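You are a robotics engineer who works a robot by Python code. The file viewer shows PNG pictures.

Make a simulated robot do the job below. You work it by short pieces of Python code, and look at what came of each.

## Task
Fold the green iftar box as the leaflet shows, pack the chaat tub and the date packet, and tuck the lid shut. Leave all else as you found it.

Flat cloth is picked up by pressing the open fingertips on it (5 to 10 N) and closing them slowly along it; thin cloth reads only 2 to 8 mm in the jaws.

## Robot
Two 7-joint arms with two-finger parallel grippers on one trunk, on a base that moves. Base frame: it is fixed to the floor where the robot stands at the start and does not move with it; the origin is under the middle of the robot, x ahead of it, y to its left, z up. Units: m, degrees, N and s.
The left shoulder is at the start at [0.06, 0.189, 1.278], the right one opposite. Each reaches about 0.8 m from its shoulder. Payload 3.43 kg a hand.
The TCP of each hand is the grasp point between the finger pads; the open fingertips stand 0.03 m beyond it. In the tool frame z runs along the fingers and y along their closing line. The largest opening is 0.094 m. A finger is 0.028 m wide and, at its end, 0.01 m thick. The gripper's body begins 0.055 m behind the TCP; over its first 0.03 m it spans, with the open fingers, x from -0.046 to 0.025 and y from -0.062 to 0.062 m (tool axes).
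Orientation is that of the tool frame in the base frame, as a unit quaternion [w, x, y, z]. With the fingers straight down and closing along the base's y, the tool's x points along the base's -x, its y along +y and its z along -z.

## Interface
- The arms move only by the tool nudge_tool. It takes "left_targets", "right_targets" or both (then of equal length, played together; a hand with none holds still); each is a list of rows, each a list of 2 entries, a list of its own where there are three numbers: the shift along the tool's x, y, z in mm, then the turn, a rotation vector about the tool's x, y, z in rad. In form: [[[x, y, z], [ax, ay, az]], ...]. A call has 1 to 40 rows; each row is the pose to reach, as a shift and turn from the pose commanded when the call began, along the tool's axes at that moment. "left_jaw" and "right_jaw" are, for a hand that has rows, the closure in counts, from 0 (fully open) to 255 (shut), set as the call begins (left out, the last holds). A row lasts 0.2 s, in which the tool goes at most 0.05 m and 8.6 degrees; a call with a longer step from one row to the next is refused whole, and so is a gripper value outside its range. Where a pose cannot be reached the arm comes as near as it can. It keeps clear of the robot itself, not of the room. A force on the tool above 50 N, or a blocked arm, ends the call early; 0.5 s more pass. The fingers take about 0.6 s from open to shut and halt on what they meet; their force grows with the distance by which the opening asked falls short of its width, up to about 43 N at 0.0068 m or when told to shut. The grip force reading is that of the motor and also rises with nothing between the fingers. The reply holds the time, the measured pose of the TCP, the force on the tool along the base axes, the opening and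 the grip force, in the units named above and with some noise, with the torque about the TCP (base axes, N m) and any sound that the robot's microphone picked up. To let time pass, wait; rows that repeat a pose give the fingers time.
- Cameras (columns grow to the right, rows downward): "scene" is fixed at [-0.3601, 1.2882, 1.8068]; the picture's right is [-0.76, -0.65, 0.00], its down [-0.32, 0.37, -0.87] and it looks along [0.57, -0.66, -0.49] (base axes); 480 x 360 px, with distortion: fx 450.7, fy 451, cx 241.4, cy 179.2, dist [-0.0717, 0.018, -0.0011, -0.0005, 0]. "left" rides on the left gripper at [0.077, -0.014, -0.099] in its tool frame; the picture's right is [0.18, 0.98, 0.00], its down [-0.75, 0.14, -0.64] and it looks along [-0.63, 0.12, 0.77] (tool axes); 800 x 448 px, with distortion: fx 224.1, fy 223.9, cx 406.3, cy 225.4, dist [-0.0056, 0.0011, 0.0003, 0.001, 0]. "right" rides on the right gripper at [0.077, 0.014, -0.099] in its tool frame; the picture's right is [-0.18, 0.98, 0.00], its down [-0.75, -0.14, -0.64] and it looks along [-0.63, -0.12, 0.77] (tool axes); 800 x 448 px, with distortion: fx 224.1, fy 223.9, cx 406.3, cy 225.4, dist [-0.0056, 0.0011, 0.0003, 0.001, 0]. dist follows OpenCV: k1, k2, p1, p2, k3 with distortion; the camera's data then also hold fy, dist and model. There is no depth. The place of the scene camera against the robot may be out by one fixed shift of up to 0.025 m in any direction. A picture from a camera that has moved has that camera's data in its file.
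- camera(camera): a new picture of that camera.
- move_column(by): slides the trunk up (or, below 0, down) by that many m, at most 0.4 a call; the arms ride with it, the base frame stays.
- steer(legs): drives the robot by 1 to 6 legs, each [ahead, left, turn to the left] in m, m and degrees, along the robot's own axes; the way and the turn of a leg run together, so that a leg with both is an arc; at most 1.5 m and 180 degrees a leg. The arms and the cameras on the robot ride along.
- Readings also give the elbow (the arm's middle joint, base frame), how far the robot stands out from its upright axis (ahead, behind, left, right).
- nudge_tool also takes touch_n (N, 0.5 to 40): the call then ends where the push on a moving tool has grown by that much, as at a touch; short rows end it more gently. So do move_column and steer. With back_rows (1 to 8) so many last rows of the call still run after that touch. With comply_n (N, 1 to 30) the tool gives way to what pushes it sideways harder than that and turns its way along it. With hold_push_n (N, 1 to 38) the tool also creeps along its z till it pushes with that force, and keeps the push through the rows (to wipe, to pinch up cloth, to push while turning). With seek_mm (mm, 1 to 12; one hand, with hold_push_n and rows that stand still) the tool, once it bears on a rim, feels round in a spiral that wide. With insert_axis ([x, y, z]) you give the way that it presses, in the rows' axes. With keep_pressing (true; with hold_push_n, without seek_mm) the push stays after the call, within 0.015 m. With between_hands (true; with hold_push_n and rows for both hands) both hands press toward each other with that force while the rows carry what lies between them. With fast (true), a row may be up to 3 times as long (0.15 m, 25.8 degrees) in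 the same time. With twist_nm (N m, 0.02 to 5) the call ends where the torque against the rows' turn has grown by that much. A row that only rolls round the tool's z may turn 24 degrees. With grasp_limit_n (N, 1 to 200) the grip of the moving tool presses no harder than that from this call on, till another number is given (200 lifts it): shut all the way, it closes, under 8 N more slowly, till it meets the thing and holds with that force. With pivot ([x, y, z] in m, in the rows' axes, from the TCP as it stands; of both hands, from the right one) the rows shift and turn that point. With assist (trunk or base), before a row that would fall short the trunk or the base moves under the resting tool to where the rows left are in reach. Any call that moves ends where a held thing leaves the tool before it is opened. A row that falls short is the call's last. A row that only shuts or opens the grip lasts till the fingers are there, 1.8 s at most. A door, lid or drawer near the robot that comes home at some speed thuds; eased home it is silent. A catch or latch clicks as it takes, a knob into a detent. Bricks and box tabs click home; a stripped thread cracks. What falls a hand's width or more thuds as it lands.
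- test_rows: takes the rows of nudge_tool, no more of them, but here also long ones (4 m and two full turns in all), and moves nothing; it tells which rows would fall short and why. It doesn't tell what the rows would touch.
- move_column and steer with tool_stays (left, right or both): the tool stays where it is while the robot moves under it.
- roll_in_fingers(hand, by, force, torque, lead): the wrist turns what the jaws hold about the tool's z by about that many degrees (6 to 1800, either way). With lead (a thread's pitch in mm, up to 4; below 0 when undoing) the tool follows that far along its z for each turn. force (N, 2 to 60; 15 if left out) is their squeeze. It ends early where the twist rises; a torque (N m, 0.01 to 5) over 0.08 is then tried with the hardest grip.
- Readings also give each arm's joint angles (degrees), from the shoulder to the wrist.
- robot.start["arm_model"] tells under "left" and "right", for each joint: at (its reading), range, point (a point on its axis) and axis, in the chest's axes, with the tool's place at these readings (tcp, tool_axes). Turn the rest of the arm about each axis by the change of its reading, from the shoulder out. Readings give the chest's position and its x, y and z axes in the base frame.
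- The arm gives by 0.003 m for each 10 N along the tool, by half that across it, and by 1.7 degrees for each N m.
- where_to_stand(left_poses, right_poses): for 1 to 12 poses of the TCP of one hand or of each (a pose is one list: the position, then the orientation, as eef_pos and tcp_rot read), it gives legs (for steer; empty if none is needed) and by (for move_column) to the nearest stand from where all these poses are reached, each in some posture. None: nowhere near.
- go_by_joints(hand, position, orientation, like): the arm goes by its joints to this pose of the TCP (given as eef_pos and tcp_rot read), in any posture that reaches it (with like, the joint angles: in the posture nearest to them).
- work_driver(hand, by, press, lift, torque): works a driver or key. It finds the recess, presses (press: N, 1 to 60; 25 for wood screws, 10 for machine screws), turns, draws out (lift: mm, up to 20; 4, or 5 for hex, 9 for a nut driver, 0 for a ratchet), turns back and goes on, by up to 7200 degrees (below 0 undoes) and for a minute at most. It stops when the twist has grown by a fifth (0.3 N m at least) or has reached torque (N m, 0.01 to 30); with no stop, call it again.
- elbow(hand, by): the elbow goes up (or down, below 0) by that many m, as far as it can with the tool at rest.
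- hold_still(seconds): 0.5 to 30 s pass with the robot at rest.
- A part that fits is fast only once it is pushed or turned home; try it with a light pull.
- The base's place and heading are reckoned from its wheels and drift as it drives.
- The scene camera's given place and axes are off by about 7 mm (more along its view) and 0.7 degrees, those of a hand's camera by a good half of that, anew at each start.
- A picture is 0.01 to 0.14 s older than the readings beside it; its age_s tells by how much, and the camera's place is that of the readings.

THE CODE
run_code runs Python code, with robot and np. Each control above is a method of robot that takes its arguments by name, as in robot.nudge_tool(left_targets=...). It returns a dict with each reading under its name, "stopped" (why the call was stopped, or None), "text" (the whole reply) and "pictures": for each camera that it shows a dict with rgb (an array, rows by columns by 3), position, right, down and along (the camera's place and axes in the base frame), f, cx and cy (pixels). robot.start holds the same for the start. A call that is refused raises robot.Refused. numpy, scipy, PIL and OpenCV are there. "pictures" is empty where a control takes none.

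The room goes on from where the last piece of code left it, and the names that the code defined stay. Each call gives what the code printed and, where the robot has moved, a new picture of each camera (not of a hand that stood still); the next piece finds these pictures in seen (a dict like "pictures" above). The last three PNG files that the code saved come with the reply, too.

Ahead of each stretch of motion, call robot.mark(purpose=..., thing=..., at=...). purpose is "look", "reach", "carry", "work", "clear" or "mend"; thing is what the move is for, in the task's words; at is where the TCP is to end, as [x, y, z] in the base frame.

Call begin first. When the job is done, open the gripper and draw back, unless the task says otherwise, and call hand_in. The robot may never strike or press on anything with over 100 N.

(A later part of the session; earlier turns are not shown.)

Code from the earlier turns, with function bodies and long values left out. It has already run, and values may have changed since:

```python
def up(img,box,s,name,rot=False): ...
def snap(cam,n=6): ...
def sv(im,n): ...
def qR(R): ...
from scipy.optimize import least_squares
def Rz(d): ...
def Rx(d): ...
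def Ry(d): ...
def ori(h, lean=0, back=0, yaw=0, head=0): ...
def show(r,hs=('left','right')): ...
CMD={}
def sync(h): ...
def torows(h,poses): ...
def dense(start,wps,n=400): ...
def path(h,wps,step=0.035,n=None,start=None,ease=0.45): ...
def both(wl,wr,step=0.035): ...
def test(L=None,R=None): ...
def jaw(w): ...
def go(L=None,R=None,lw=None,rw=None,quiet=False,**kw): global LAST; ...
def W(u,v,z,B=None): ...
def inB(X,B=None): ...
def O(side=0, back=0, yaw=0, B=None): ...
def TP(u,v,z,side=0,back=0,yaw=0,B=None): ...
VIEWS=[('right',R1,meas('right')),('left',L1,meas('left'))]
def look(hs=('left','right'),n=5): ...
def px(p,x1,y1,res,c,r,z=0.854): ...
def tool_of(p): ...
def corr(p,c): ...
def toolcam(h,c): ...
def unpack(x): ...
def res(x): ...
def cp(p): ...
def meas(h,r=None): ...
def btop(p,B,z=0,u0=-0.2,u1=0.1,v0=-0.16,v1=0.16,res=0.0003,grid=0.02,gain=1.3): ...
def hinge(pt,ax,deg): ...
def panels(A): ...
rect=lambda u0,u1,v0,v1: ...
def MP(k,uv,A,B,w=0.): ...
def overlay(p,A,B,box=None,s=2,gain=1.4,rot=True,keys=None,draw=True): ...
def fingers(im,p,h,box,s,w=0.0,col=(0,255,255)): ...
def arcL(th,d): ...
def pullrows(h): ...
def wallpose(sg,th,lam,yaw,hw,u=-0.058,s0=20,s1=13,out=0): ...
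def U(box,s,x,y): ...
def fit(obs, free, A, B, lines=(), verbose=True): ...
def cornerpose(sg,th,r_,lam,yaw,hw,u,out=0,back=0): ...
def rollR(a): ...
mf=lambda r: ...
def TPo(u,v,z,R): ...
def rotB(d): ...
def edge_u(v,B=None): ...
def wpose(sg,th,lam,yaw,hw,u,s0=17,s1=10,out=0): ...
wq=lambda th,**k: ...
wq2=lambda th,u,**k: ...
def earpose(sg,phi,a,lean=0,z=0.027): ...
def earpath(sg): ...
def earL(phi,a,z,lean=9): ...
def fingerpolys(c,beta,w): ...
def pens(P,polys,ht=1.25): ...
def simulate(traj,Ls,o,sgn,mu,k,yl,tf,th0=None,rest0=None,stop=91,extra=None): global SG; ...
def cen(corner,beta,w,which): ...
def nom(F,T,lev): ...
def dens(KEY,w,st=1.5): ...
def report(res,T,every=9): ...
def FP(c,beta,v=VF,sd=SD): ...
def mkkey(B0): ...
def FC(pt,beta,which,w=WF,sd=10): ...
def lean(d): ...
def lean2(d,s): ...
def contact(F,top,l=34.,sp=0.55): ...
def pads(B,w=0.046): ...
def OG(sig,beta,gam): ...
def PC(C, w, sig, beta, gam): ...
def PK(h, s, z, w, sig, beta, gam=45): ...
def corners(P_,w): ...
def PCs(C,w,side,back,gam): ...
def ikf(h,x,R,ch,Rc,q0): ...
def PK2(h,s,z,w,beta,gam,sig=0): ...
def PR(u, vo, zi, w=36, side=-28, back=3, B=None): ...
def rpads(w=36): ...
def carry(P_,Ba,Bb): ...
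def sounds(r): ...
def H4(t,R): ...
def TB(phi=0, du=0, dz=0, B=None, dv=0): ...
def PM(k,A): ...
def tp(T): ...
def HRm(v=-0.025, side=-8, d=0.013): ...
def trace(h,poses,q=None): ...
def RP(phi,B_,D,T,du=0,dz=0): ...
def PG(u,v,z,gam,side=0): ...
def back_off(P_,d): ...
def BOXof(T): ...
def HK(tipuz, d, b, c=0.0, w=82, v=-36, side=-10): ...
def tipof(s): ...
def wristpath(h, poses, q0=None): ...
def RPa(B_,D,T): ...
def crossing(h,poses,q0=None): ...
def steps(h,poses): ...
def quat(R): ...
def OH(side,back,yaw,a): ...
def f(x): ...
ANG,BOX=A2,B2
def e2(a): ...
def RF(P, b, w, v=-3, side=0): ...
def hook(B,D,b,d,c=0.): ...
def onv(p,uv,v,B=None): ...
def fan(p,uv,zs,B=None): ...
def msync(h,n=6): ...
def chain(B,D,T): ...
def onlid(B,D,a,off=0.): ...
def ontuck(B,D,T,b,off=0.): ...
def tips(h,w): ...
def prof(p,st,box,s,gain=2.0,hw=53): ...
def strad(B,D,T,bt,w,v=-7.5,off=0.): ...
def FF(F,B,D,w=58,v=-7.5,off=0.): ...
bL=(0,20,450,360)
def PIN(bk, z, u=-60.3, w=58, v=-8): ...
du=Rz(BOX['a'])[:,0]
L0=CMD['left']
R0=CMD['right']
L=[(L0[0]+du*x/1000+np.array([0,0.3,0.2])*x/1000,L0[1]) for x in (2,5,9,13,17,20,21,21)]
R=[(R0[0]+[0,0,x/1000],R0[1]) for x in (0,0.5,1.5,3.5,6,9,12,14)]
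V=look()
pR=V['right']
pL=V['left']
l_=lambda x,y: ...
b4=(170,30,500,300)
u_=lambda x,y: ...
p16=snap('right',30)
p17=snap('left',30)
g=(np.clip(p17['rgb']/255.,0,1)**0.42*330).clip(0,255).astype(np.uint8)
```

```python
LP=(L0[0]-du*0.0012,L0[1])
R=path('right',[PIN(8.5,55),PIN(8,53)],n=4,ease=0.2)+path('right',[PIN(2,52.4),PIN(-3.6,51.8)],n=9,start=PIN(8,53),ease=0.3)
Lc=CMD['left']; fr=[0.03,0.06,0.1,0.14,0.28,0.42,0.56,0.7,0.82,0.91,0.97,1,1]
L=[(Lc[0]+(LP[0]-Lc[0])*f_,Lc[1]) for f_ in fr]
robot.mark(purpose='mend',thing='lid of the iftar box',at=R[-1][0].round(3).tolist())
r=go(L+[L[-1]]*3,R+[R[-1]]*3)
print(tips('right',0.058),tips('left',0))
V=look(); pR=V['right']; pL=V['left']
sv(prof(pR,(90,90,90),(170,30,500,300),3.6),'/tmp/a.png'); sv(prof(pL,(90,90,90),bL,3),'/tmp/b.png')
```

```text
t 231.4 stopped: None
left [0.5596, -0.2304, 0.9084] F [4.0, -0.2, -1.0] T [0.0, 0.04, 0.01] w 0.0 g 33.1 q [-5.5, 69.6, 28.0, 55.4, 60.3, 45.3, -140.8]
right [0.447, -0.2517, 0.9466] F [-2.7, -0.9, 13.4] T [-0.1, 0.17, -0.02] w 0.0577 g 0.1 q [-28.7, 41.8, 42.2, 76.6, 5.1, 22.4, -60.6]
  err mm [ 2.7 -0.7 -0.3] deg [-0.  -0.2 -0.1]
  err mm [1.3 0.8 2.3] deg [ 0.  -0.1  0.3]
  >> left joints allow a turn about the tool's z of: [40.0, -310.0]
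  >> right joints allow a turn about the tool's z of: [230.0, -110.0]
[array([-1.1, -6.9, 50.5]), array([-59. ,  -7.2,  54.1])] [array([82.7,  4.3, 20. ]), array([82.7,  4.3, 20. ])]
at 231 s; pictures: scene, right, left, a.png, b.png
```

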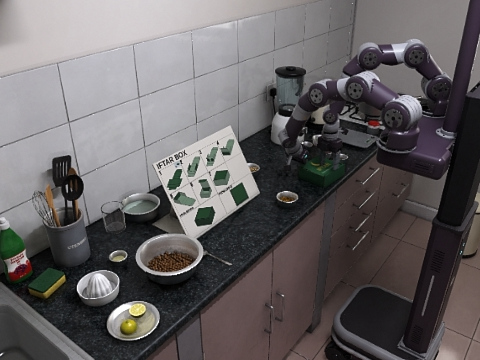

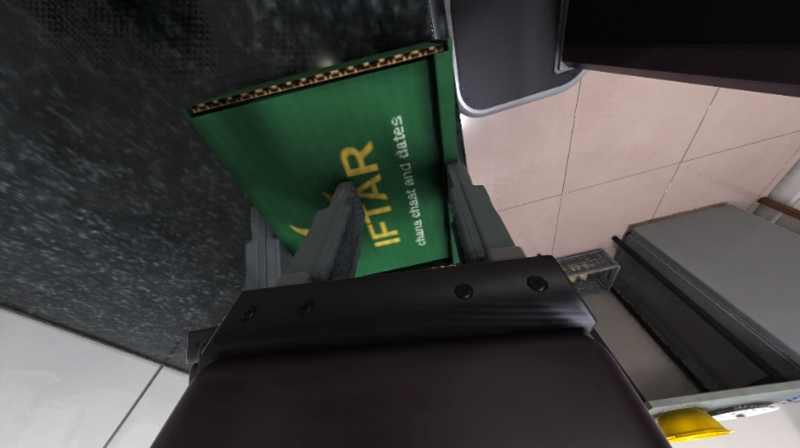

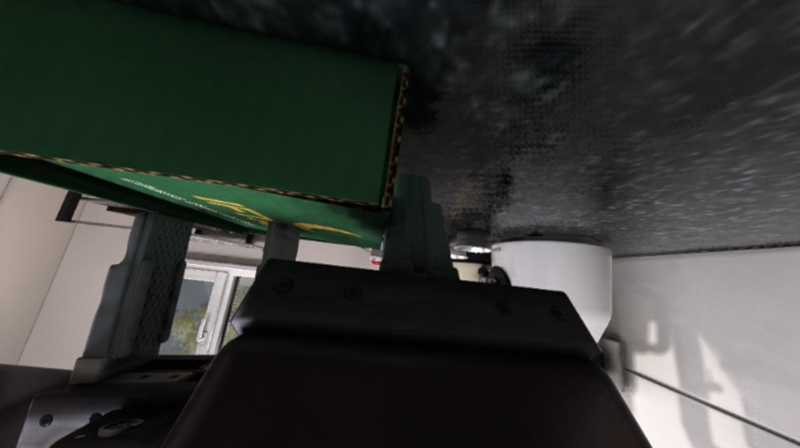

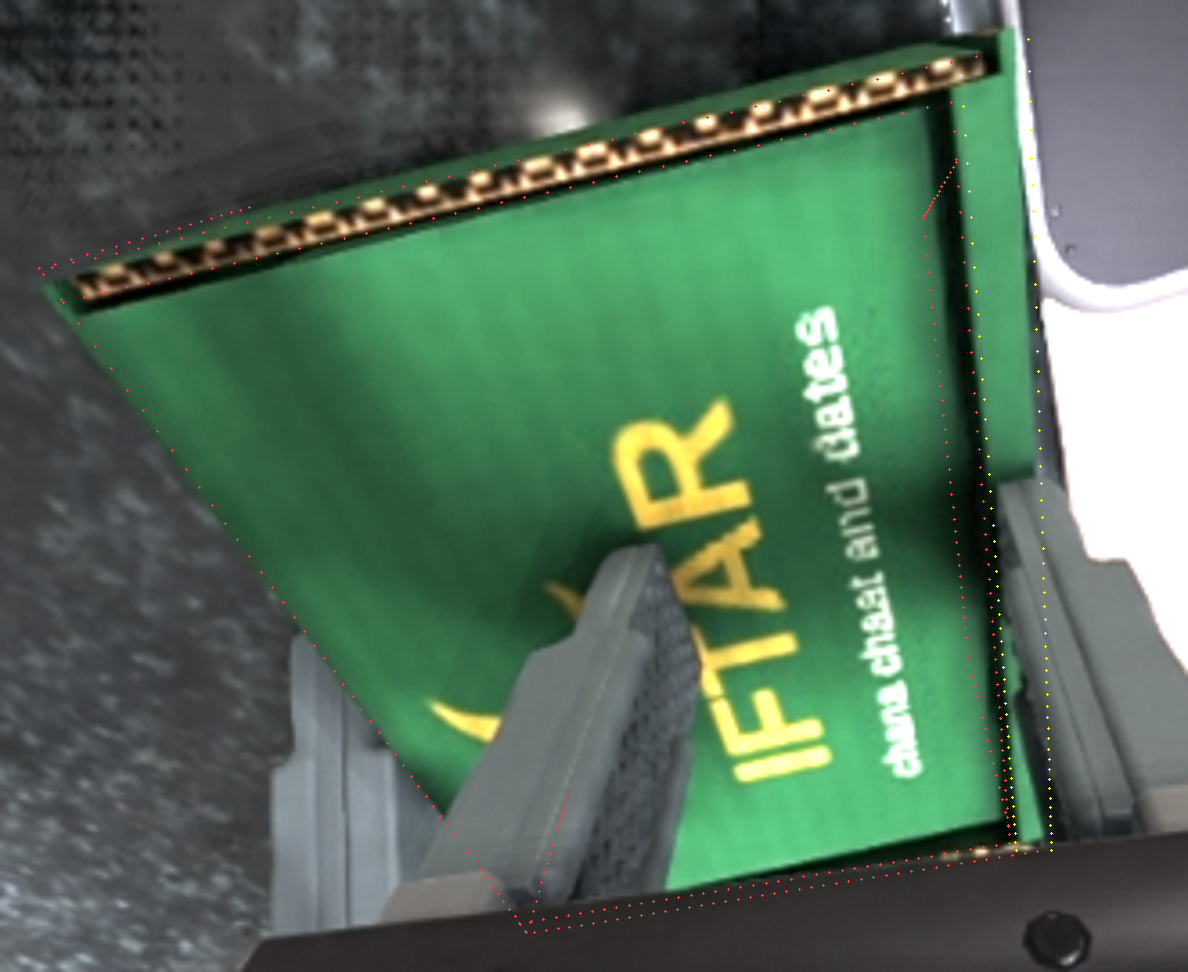

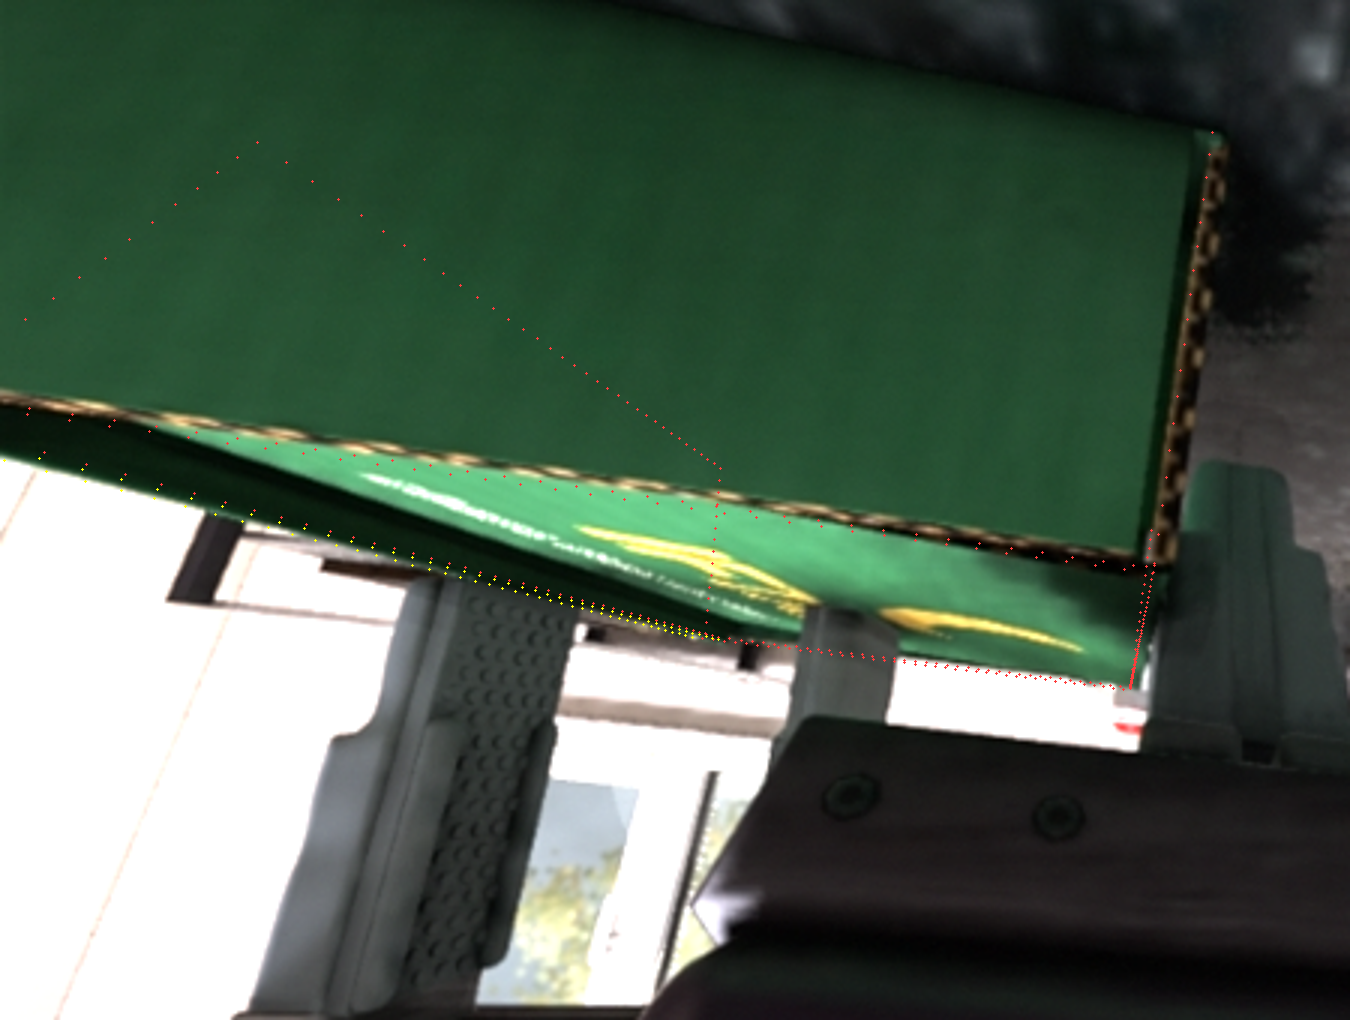

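```python
for i in range(8):
    h=robot.hold_still(seconds=5); print(h['clock'],h['left_force'],h['left_wrist_torque'],h['right_force'],h['right_wrist_torque'],[l for l in h['text'].split('\n') if 'heard' in l])
print(h['text'])
V=look(); pR=V['right']; pL=V['left']
sv(prof(pL,(90,90,90),bL,3),'/tmp/b.png')
```

```text
236.4 [3.7, -0.4, -2.2] [0.01, 0.01, 0.0] [-2.6, -0.6, 12.8] [0.13, 0.12, 0.03] []
241.4 [3.3, -0.9, -1.6] [-0.03, -0.01, 0.04] [-3.6, 0.5, 12.0] [0.15, 0.15, 0.01] []
246.4 [3.9, 0.2, -0.1] [0.03, -0.03, -0.01] [-2.6, -0.7, 11.9] [0.07, 0.16, -0.01] []
251.4 [3.2, -1.6, -0.5] [0.0, -0.02, -0.01] [-3.6, 0.7, 12.9] [0.11, 0.19, 0.11] []
256.4 [3.3, 0.0, -0.3] [-0.02, 0.01, 0.02] [-3.0, -0.6, 12.2] [0.1, 0.16, 0.07] []
261.4 [3.9, -0.2, 0.1] [0.02, -0.03, 0.03] [-2.2, 0.1, 12.8] [-0.07, 0.16, -0.02] []
266.4 [3.2, 0.5, 0.2] [-0.04, 0.01, -0.01] [-3.6, 1.2, 11.7] [0.09, 0.18, 0.09] []
271.4 [3.5, 0.7, 0.5] [0.01, -0.05, 0.0] [-4.0, -0.1, 12.5] [0.07, 0.16, 0.0] []
clock: 271.4
left_eef_pos: [0.5594, -0.23, 0.9089]
left_tcp_rot: [0.224, 0.691, 0.645, -0.238]
left_force: [3.5, 0.7, 0.5]
left_mean force: [2.83, -0.08, -0.43]
left_wrist_torque: [0.01, -0.05, 0.0]
left_gripper_width: 0.0
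left_grip_force: 33.1
left_joint angles: [-5.4, 69.6, 28.0, 55.4, 60.2, 45.4, -140.7]
left_elbow: [0.4107, -0.0933, 1.2951]
right_eef_pos: [0.447, -0.2518, 0.9466]
right_tcp_rot: [-0.02, -0.682, 0.731, 0.022]
right_force: [-4.0, -0.1, 12.5]
right_mean force: [-2.79, 0.22, 12.13]
right_wrist_torque: [0.07, 0.16, 0.0]
right_gripper_width: 0.0578
right_grip_force: 1.3
right_joint angles: [-28.7, 41.8, 42.1, 76.5, 5.0, 22.4, -60.5]
right_elbow: [0.3494, -0.3165, 1.396]
trunk travel left (down, up): [-0.867, 0.123]
robot x, y, heading: [0.0565, -0.2596, 1.5]
stands out: [0.569, 0.239, 0.261, 0.277]
chest position: [0.0573, -0.2627, 1.2949]
chest axes: [[0.9996, 0.0266, -0.0014], [-0.0266, 0.9996, -0.0004], [0.0014, 0.0005, 1.0]]
at 271 s; pictures: scene, b.png
```

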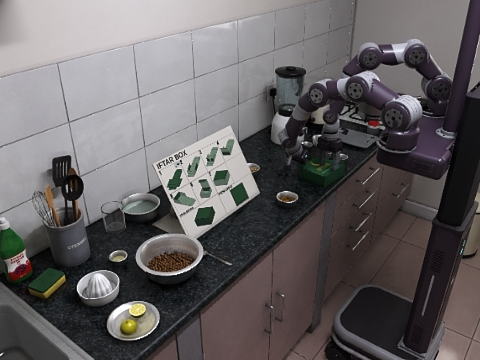

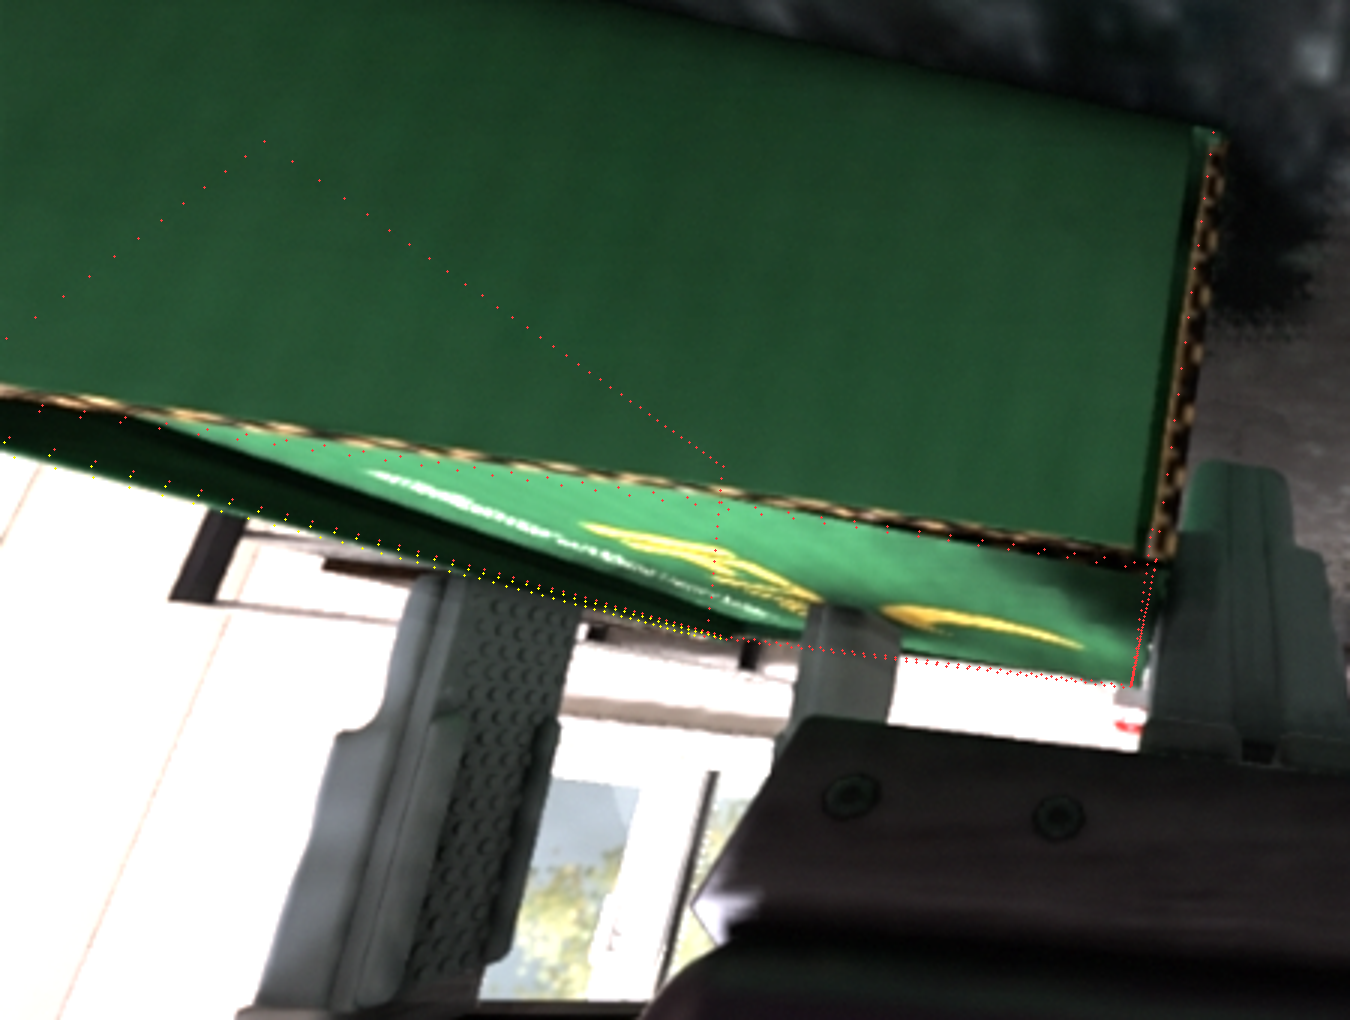

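```python
R=path('right',[PIN(0,52.6),PIN(9,53.3)],n=6,ease=0.3)
r=go(None,R+[R[-1]]*6); print(r.get('left_mean force'),r.get('right_mean force'))
print(tips('right',0.058),tips('left',0))
V=look(); pR=V['right']; pL=V['left']
sv(prof(pR,(90,90,90),(170,30,500,300),3.6),'/tmp/a.png'); sv(prof(pL,(90,90,90),bL,3),'/tmp/b.png')
```

```text
t 273.9 stopped: None
right [0.4399, -0.2526, 0.9535] F [-1.9, -1.4, 6.2] T [-0.04, 0.22, -0.02] w 0.0575 g 0.3 q [-33.4, 29.3, 58.2, 75.8, -29.9, 11.2, -21.7]
  err mm [ 0.3 -0.3  2.8] deg [0.1 0.2 0.2]
  >> right joints allow a turn about the tool's z of: [210.0, -240.0]
[1.76, 0.73, 0.32] [-1.0, -1.92, 6.26]
[array([-2.8, -8.2, 65.9]), array([-60.1,  -8.4,  57. ])] [array([82.4,  4.7, 20.4]), array([82.4,  4.7, 20.4])]
at 274 s; pictures: scene, right, a.png, b.png
```

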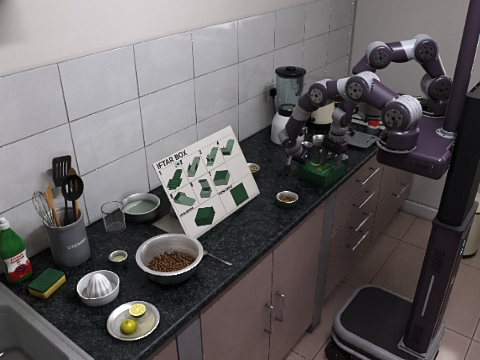

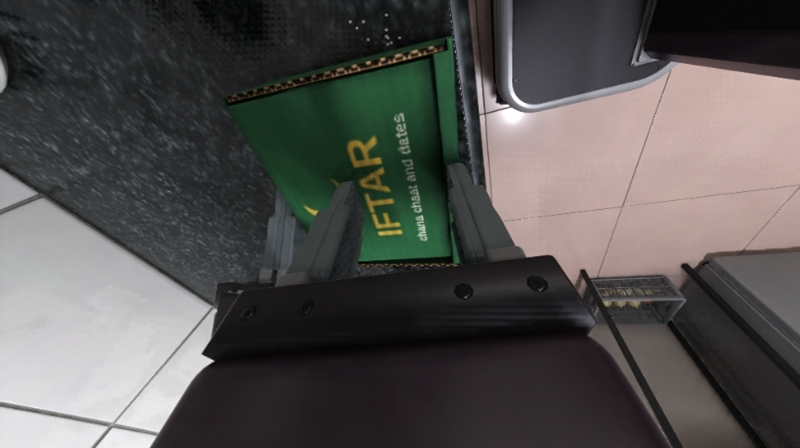

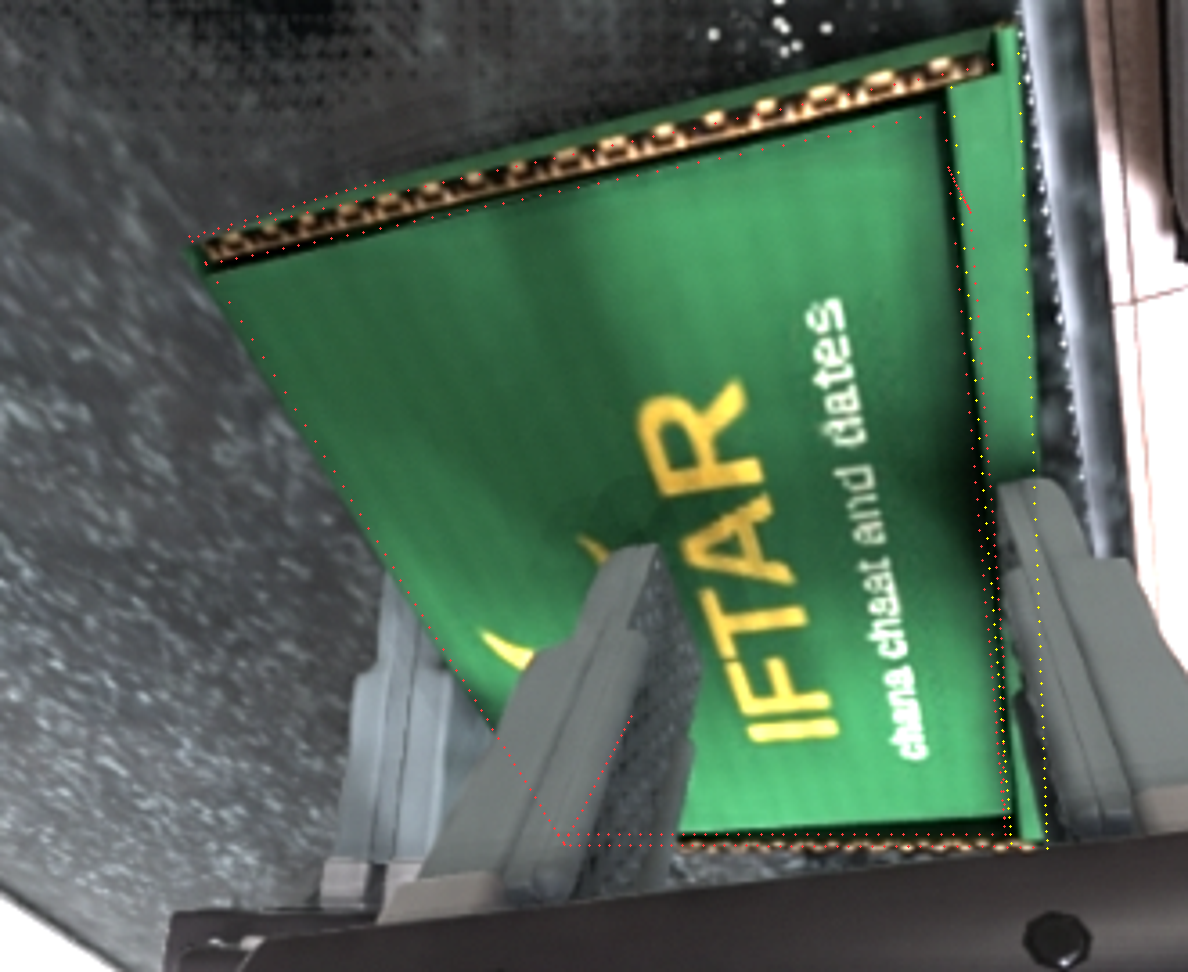

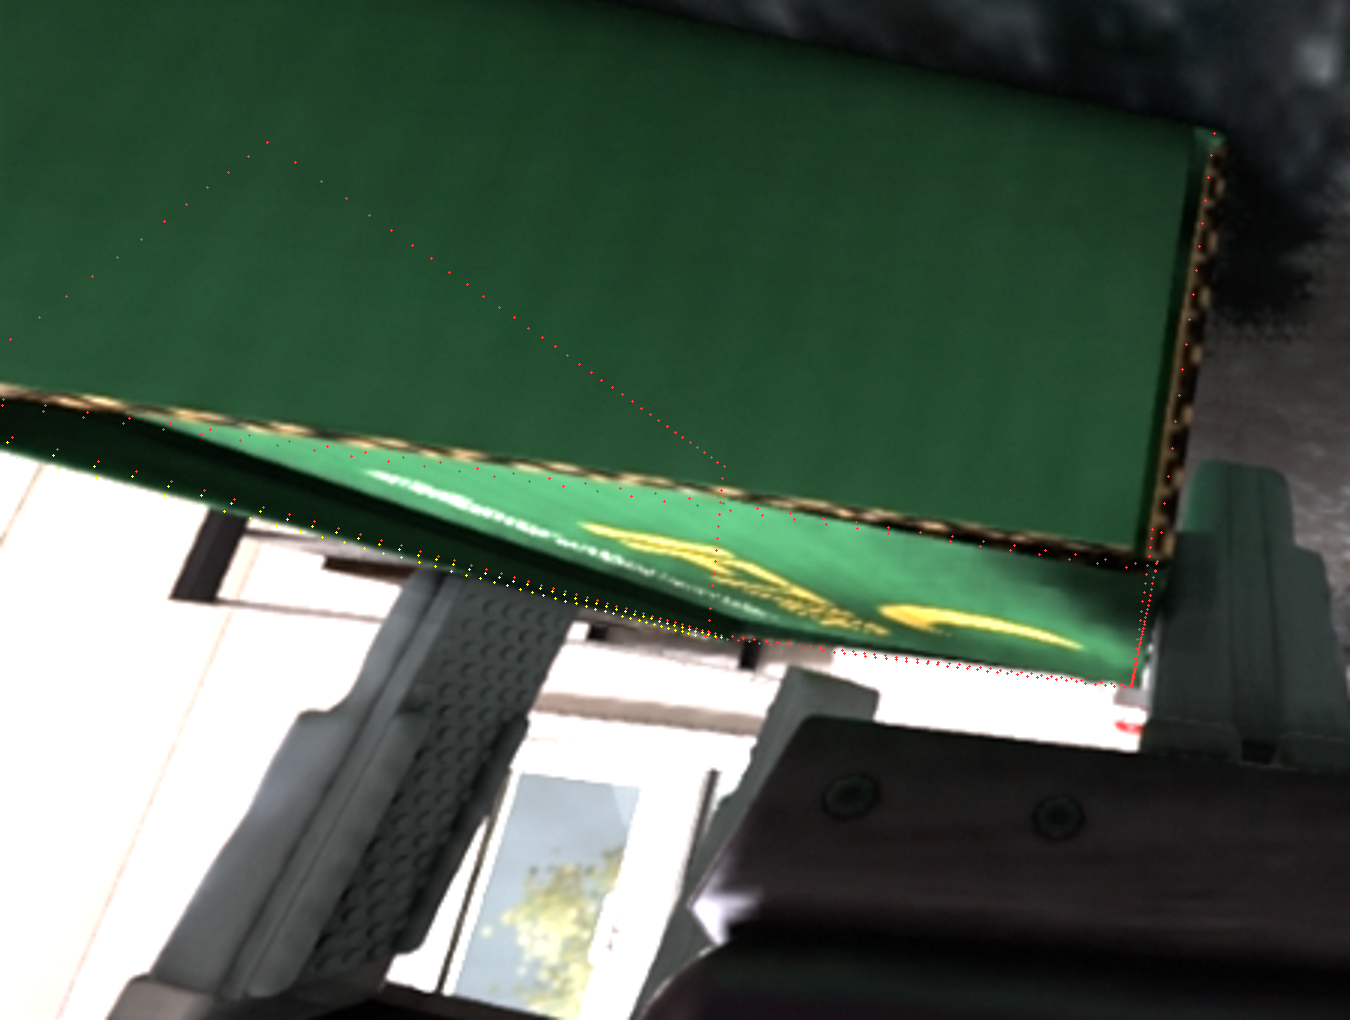

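```python
def backang(p):
    # back wall's left cut edge, found by its brown colour
    im=p['rgb'].astype(float); q=cp(p); pts=[]
    for row in range(40,215):
        best=None
        seg=im[row,300:440]; m=(seg[:,0]>seg[:,1]*1.15)&(seg[:,0]>seg[:,2]*1.3)&(seg[:,0]>25)
        if 0<m.sum()<10:
            x=300+np.average(np.where(m)[0],weights=seg[m,0]); X=onv(p,[(x,row)],76.7)[0]
            if 6<X[1]<46: pts.append(X)
    pts=np.array(pts); c=np.polyfit(pts[:,1],pts[:,0],1); return round(90-np.degrees(np.arctan(c[0])),1),len(pts)
print(backang(pL))
ims=[]
for d_ in (7,7):
    Lc=CMD['left']; L=[(Lc[0]+du*x*d_/1000,Lc[1]) for x in (0.25,0.5,0.75,1,1,1,1,1,1)]
    r=go(L,None,quiet=True); V=look(); pR=V['right']; pL=V['left']
    print(r['clock'],r.get('left_mean force'),r.get('right_mean force'),tips('left',0)[0],backang(pL))
    ims.append(overlay(pL,ANG,BOX,(0,20,450,300),2.2,2.0,draw=False))
sv(np.vstack(ims),'/tmp/b.png'); sv(prof(pR,(90,90,90),(170,30,500,300),3.6),'/tmp/a.png')
```

```text
(np.float64(90.9), 101)
275.8 [0.58, -0.17, -0.32] [-1.16, -1.6, 6.13] [87.5  4.  20.4] (np.float64(85.0), 106)
277.7 [-0.16, 0.03, -0.12] [-0.76, -1.62, 6.52] [95.4  4.3 20.5] (np.float64(77.3), 110)
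at 278 s; pictures: scene, left, b.png, a.png
```

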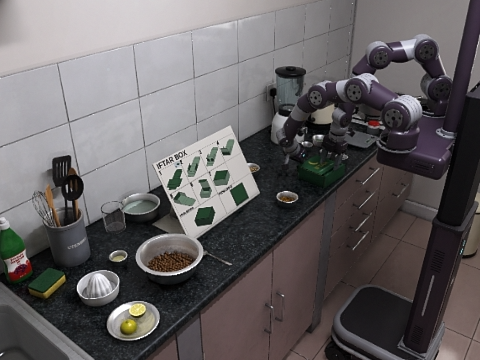

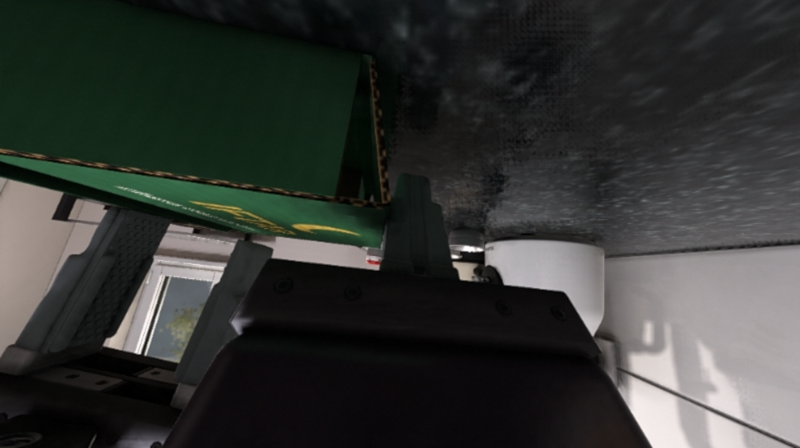

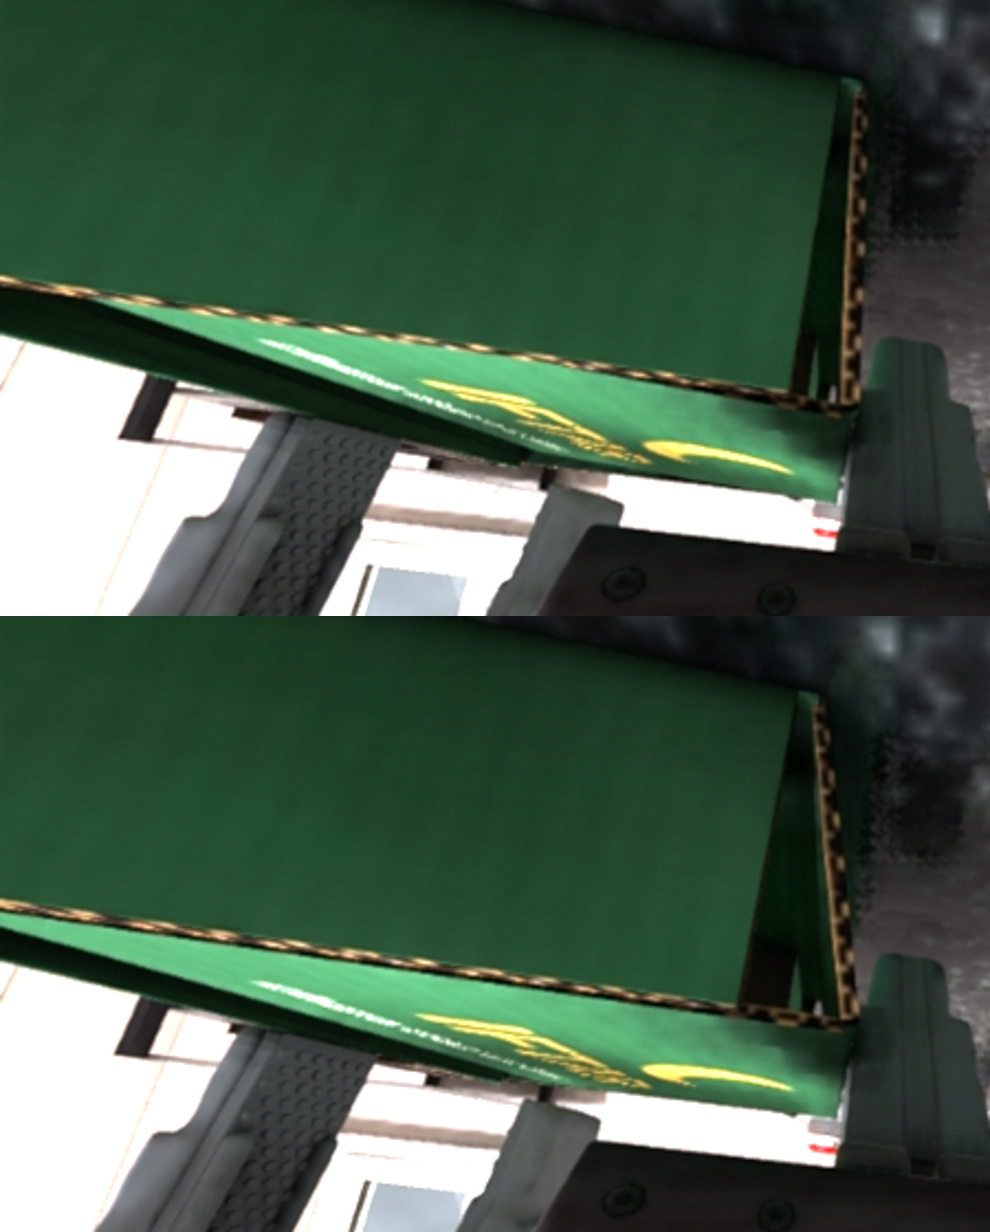

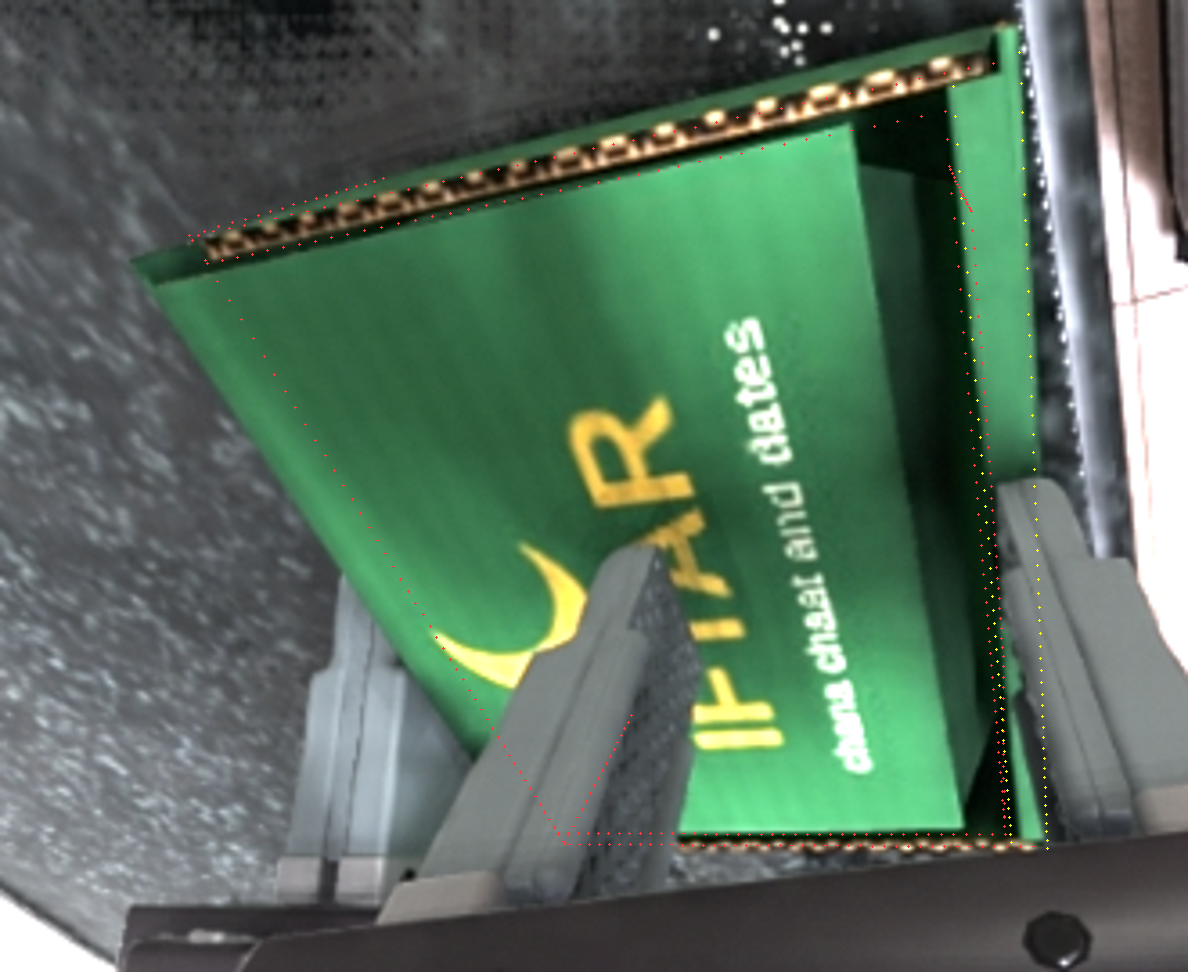

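```python
def lidang(p):
    # far (right) edge and near edge of the lid, read from the right camera: front corner of the lid
    return None
ims=[]
Lc=CMD['left']; L=[(Lc[0]+du*x*8/1000,Lc[1]) for x in (0.2,0.4,0.6,0.8,1,1,1,1,1,1)]
r=go(L,None,quiet=True); V=look(); pR=V['right']; pL=V['left']
print(r['clock'],r.get('left_mean force'),r.get('right_mean force'),tips('left',0)[0],backang(pL))
ims.append(overlay(pL,ANG,BOX,(0,20,450,300),2.2,2.0,draw=False))
h=robot.hold_still(seconds=5); V=look(); pR=V['right']; pL=V['left']
print(h['clock'],h.get('left_mean force'),h.get('right_mean force'),backang(pL))
ims.append(overlay(pL,ANG,BOX,(0,20,450,300),2.2,2.0,draw=False))
sv(np.vstack(ims),'/tmp/b.png'); sv(prof(pR,(90,90,90),(170,30,500,300),3.6),'/tmp/a.png')
```

```text
279.8 [0.13, -0.01, -0.19] [-1.13, -1.56, 6.34] [100.9   3.5  21.7] (np.float64(75.9), 111)
284.8 [-0.04, -0.02, 0.07] [-1.07, -1.51, 6.26] (np.float64(73.4), 111)
at 285 s; pictures: scene, left, b.png, a.png
```

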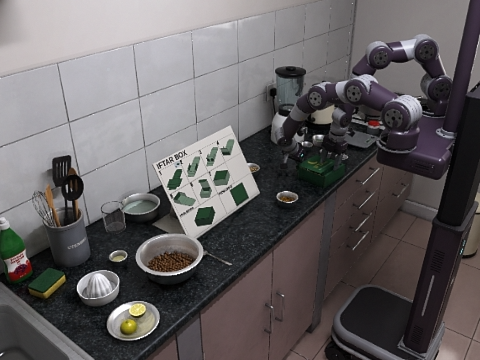

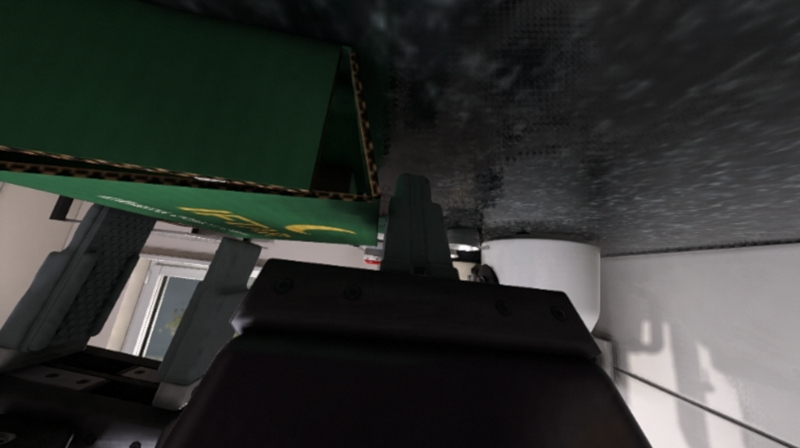

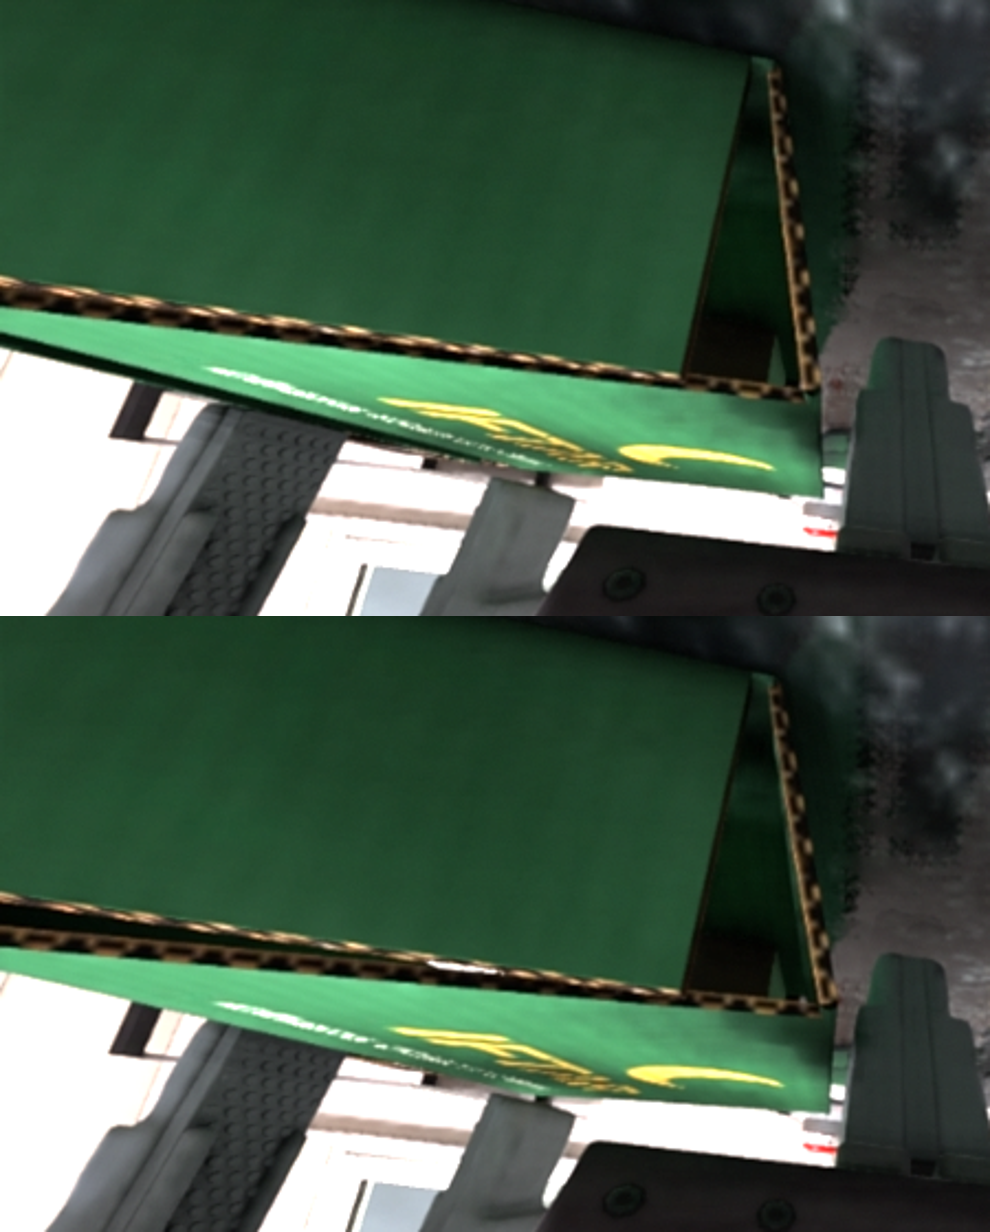

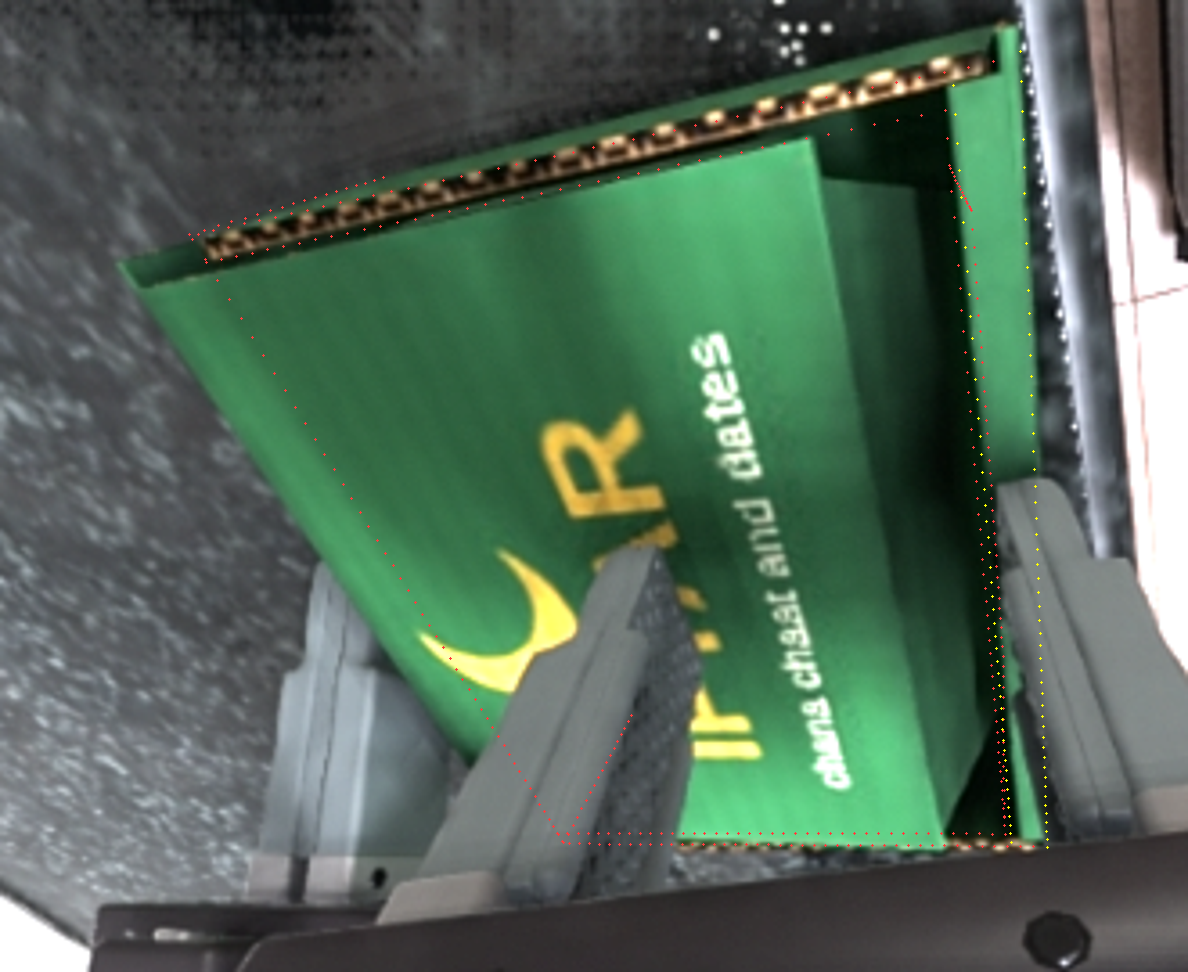

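```python
def lidang(p):
    im=p['rgb'].astype(float); pts=[]
    for col in range(20,300,3):
        seg=im[130:230,col]; m=(seg[:,0]>seg[:,1]*1.1)&(seg[:,0]>seg[:,2]*1.25)&(seg[:,0]>14)
        if m.sum():
            pts.append(onv(p,[(col,130+np.where(m)[0].max())],72.5)[0])
    pts=np.array(pts)
    c=least_squares(lambda c:np.polyval(c,pts[:,0])-pts[:,1],[0,55],loss='cauchy',f_scale=0.4).x
    return round(-np.degrees(np.arctan(c[0])),2),round(np.polyval(c,-45),1)
for h_,p_,m_ in VIEWS[-12:]:
    if h_=='left':
        try: print(backang(p_),lidang(p_))
        except Exception as e: print(e)
for i in range(4):
    h=robot.hold_still(seconds=4); pL=look(('left',))['left']
    print(h['clock'],h.get('left_mean force'),h.get('right_mean force'),backang(pL),lidang(pL))
sv(overlay(pL,ANG,BOX,(0,20,450,300),2.6,2.0,draw=False),'/tmp/b.png')
```

```text
(np.float64(90.4), 104) (np.float64(0.19), np.float64(53.3))
(np.float64(90.9), 101) (np.float64(0.08), np.float64(53.2))
(np.float64(85.0), 106) (np.float64(0.52), np.float64(53.1))
(np.float64(77.3), 110) (np.float64(0.18), np.float64(54.2))
(np.float64(75.9), 111) (np.float64(1.91), np.float64(57.6))
(np.float64(73.4), 111) (np.float64(4.83), np.float64(62.4))
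288.8 [-0.09, -0.08, 0.14] [-1.05, -1.35, 6.22] (np.float64(71.6), 110) (np.float64(6.16), np.float64(65.3))
292.8 [-0.04, -0.1, 0.01] [-1.13, -1.2, 6.31] (np.float64(70.2), 111) (np.float64(6.98), np.float64(67.6))
296.8 [0.13, 0.11, 0.08] [-1.05, -1.13, 6.38] (np.float64(69.3), 111) (np.float64(7.77), np.float64(69.4))
300.8 [0.21, 0.02, -0.04] [-1.03, -0.99, 6.21] (np.float64(69.2), 110) (np.float64(7.94), np.float64(69.7))
at 301 s; pictures: scene, b.png
```

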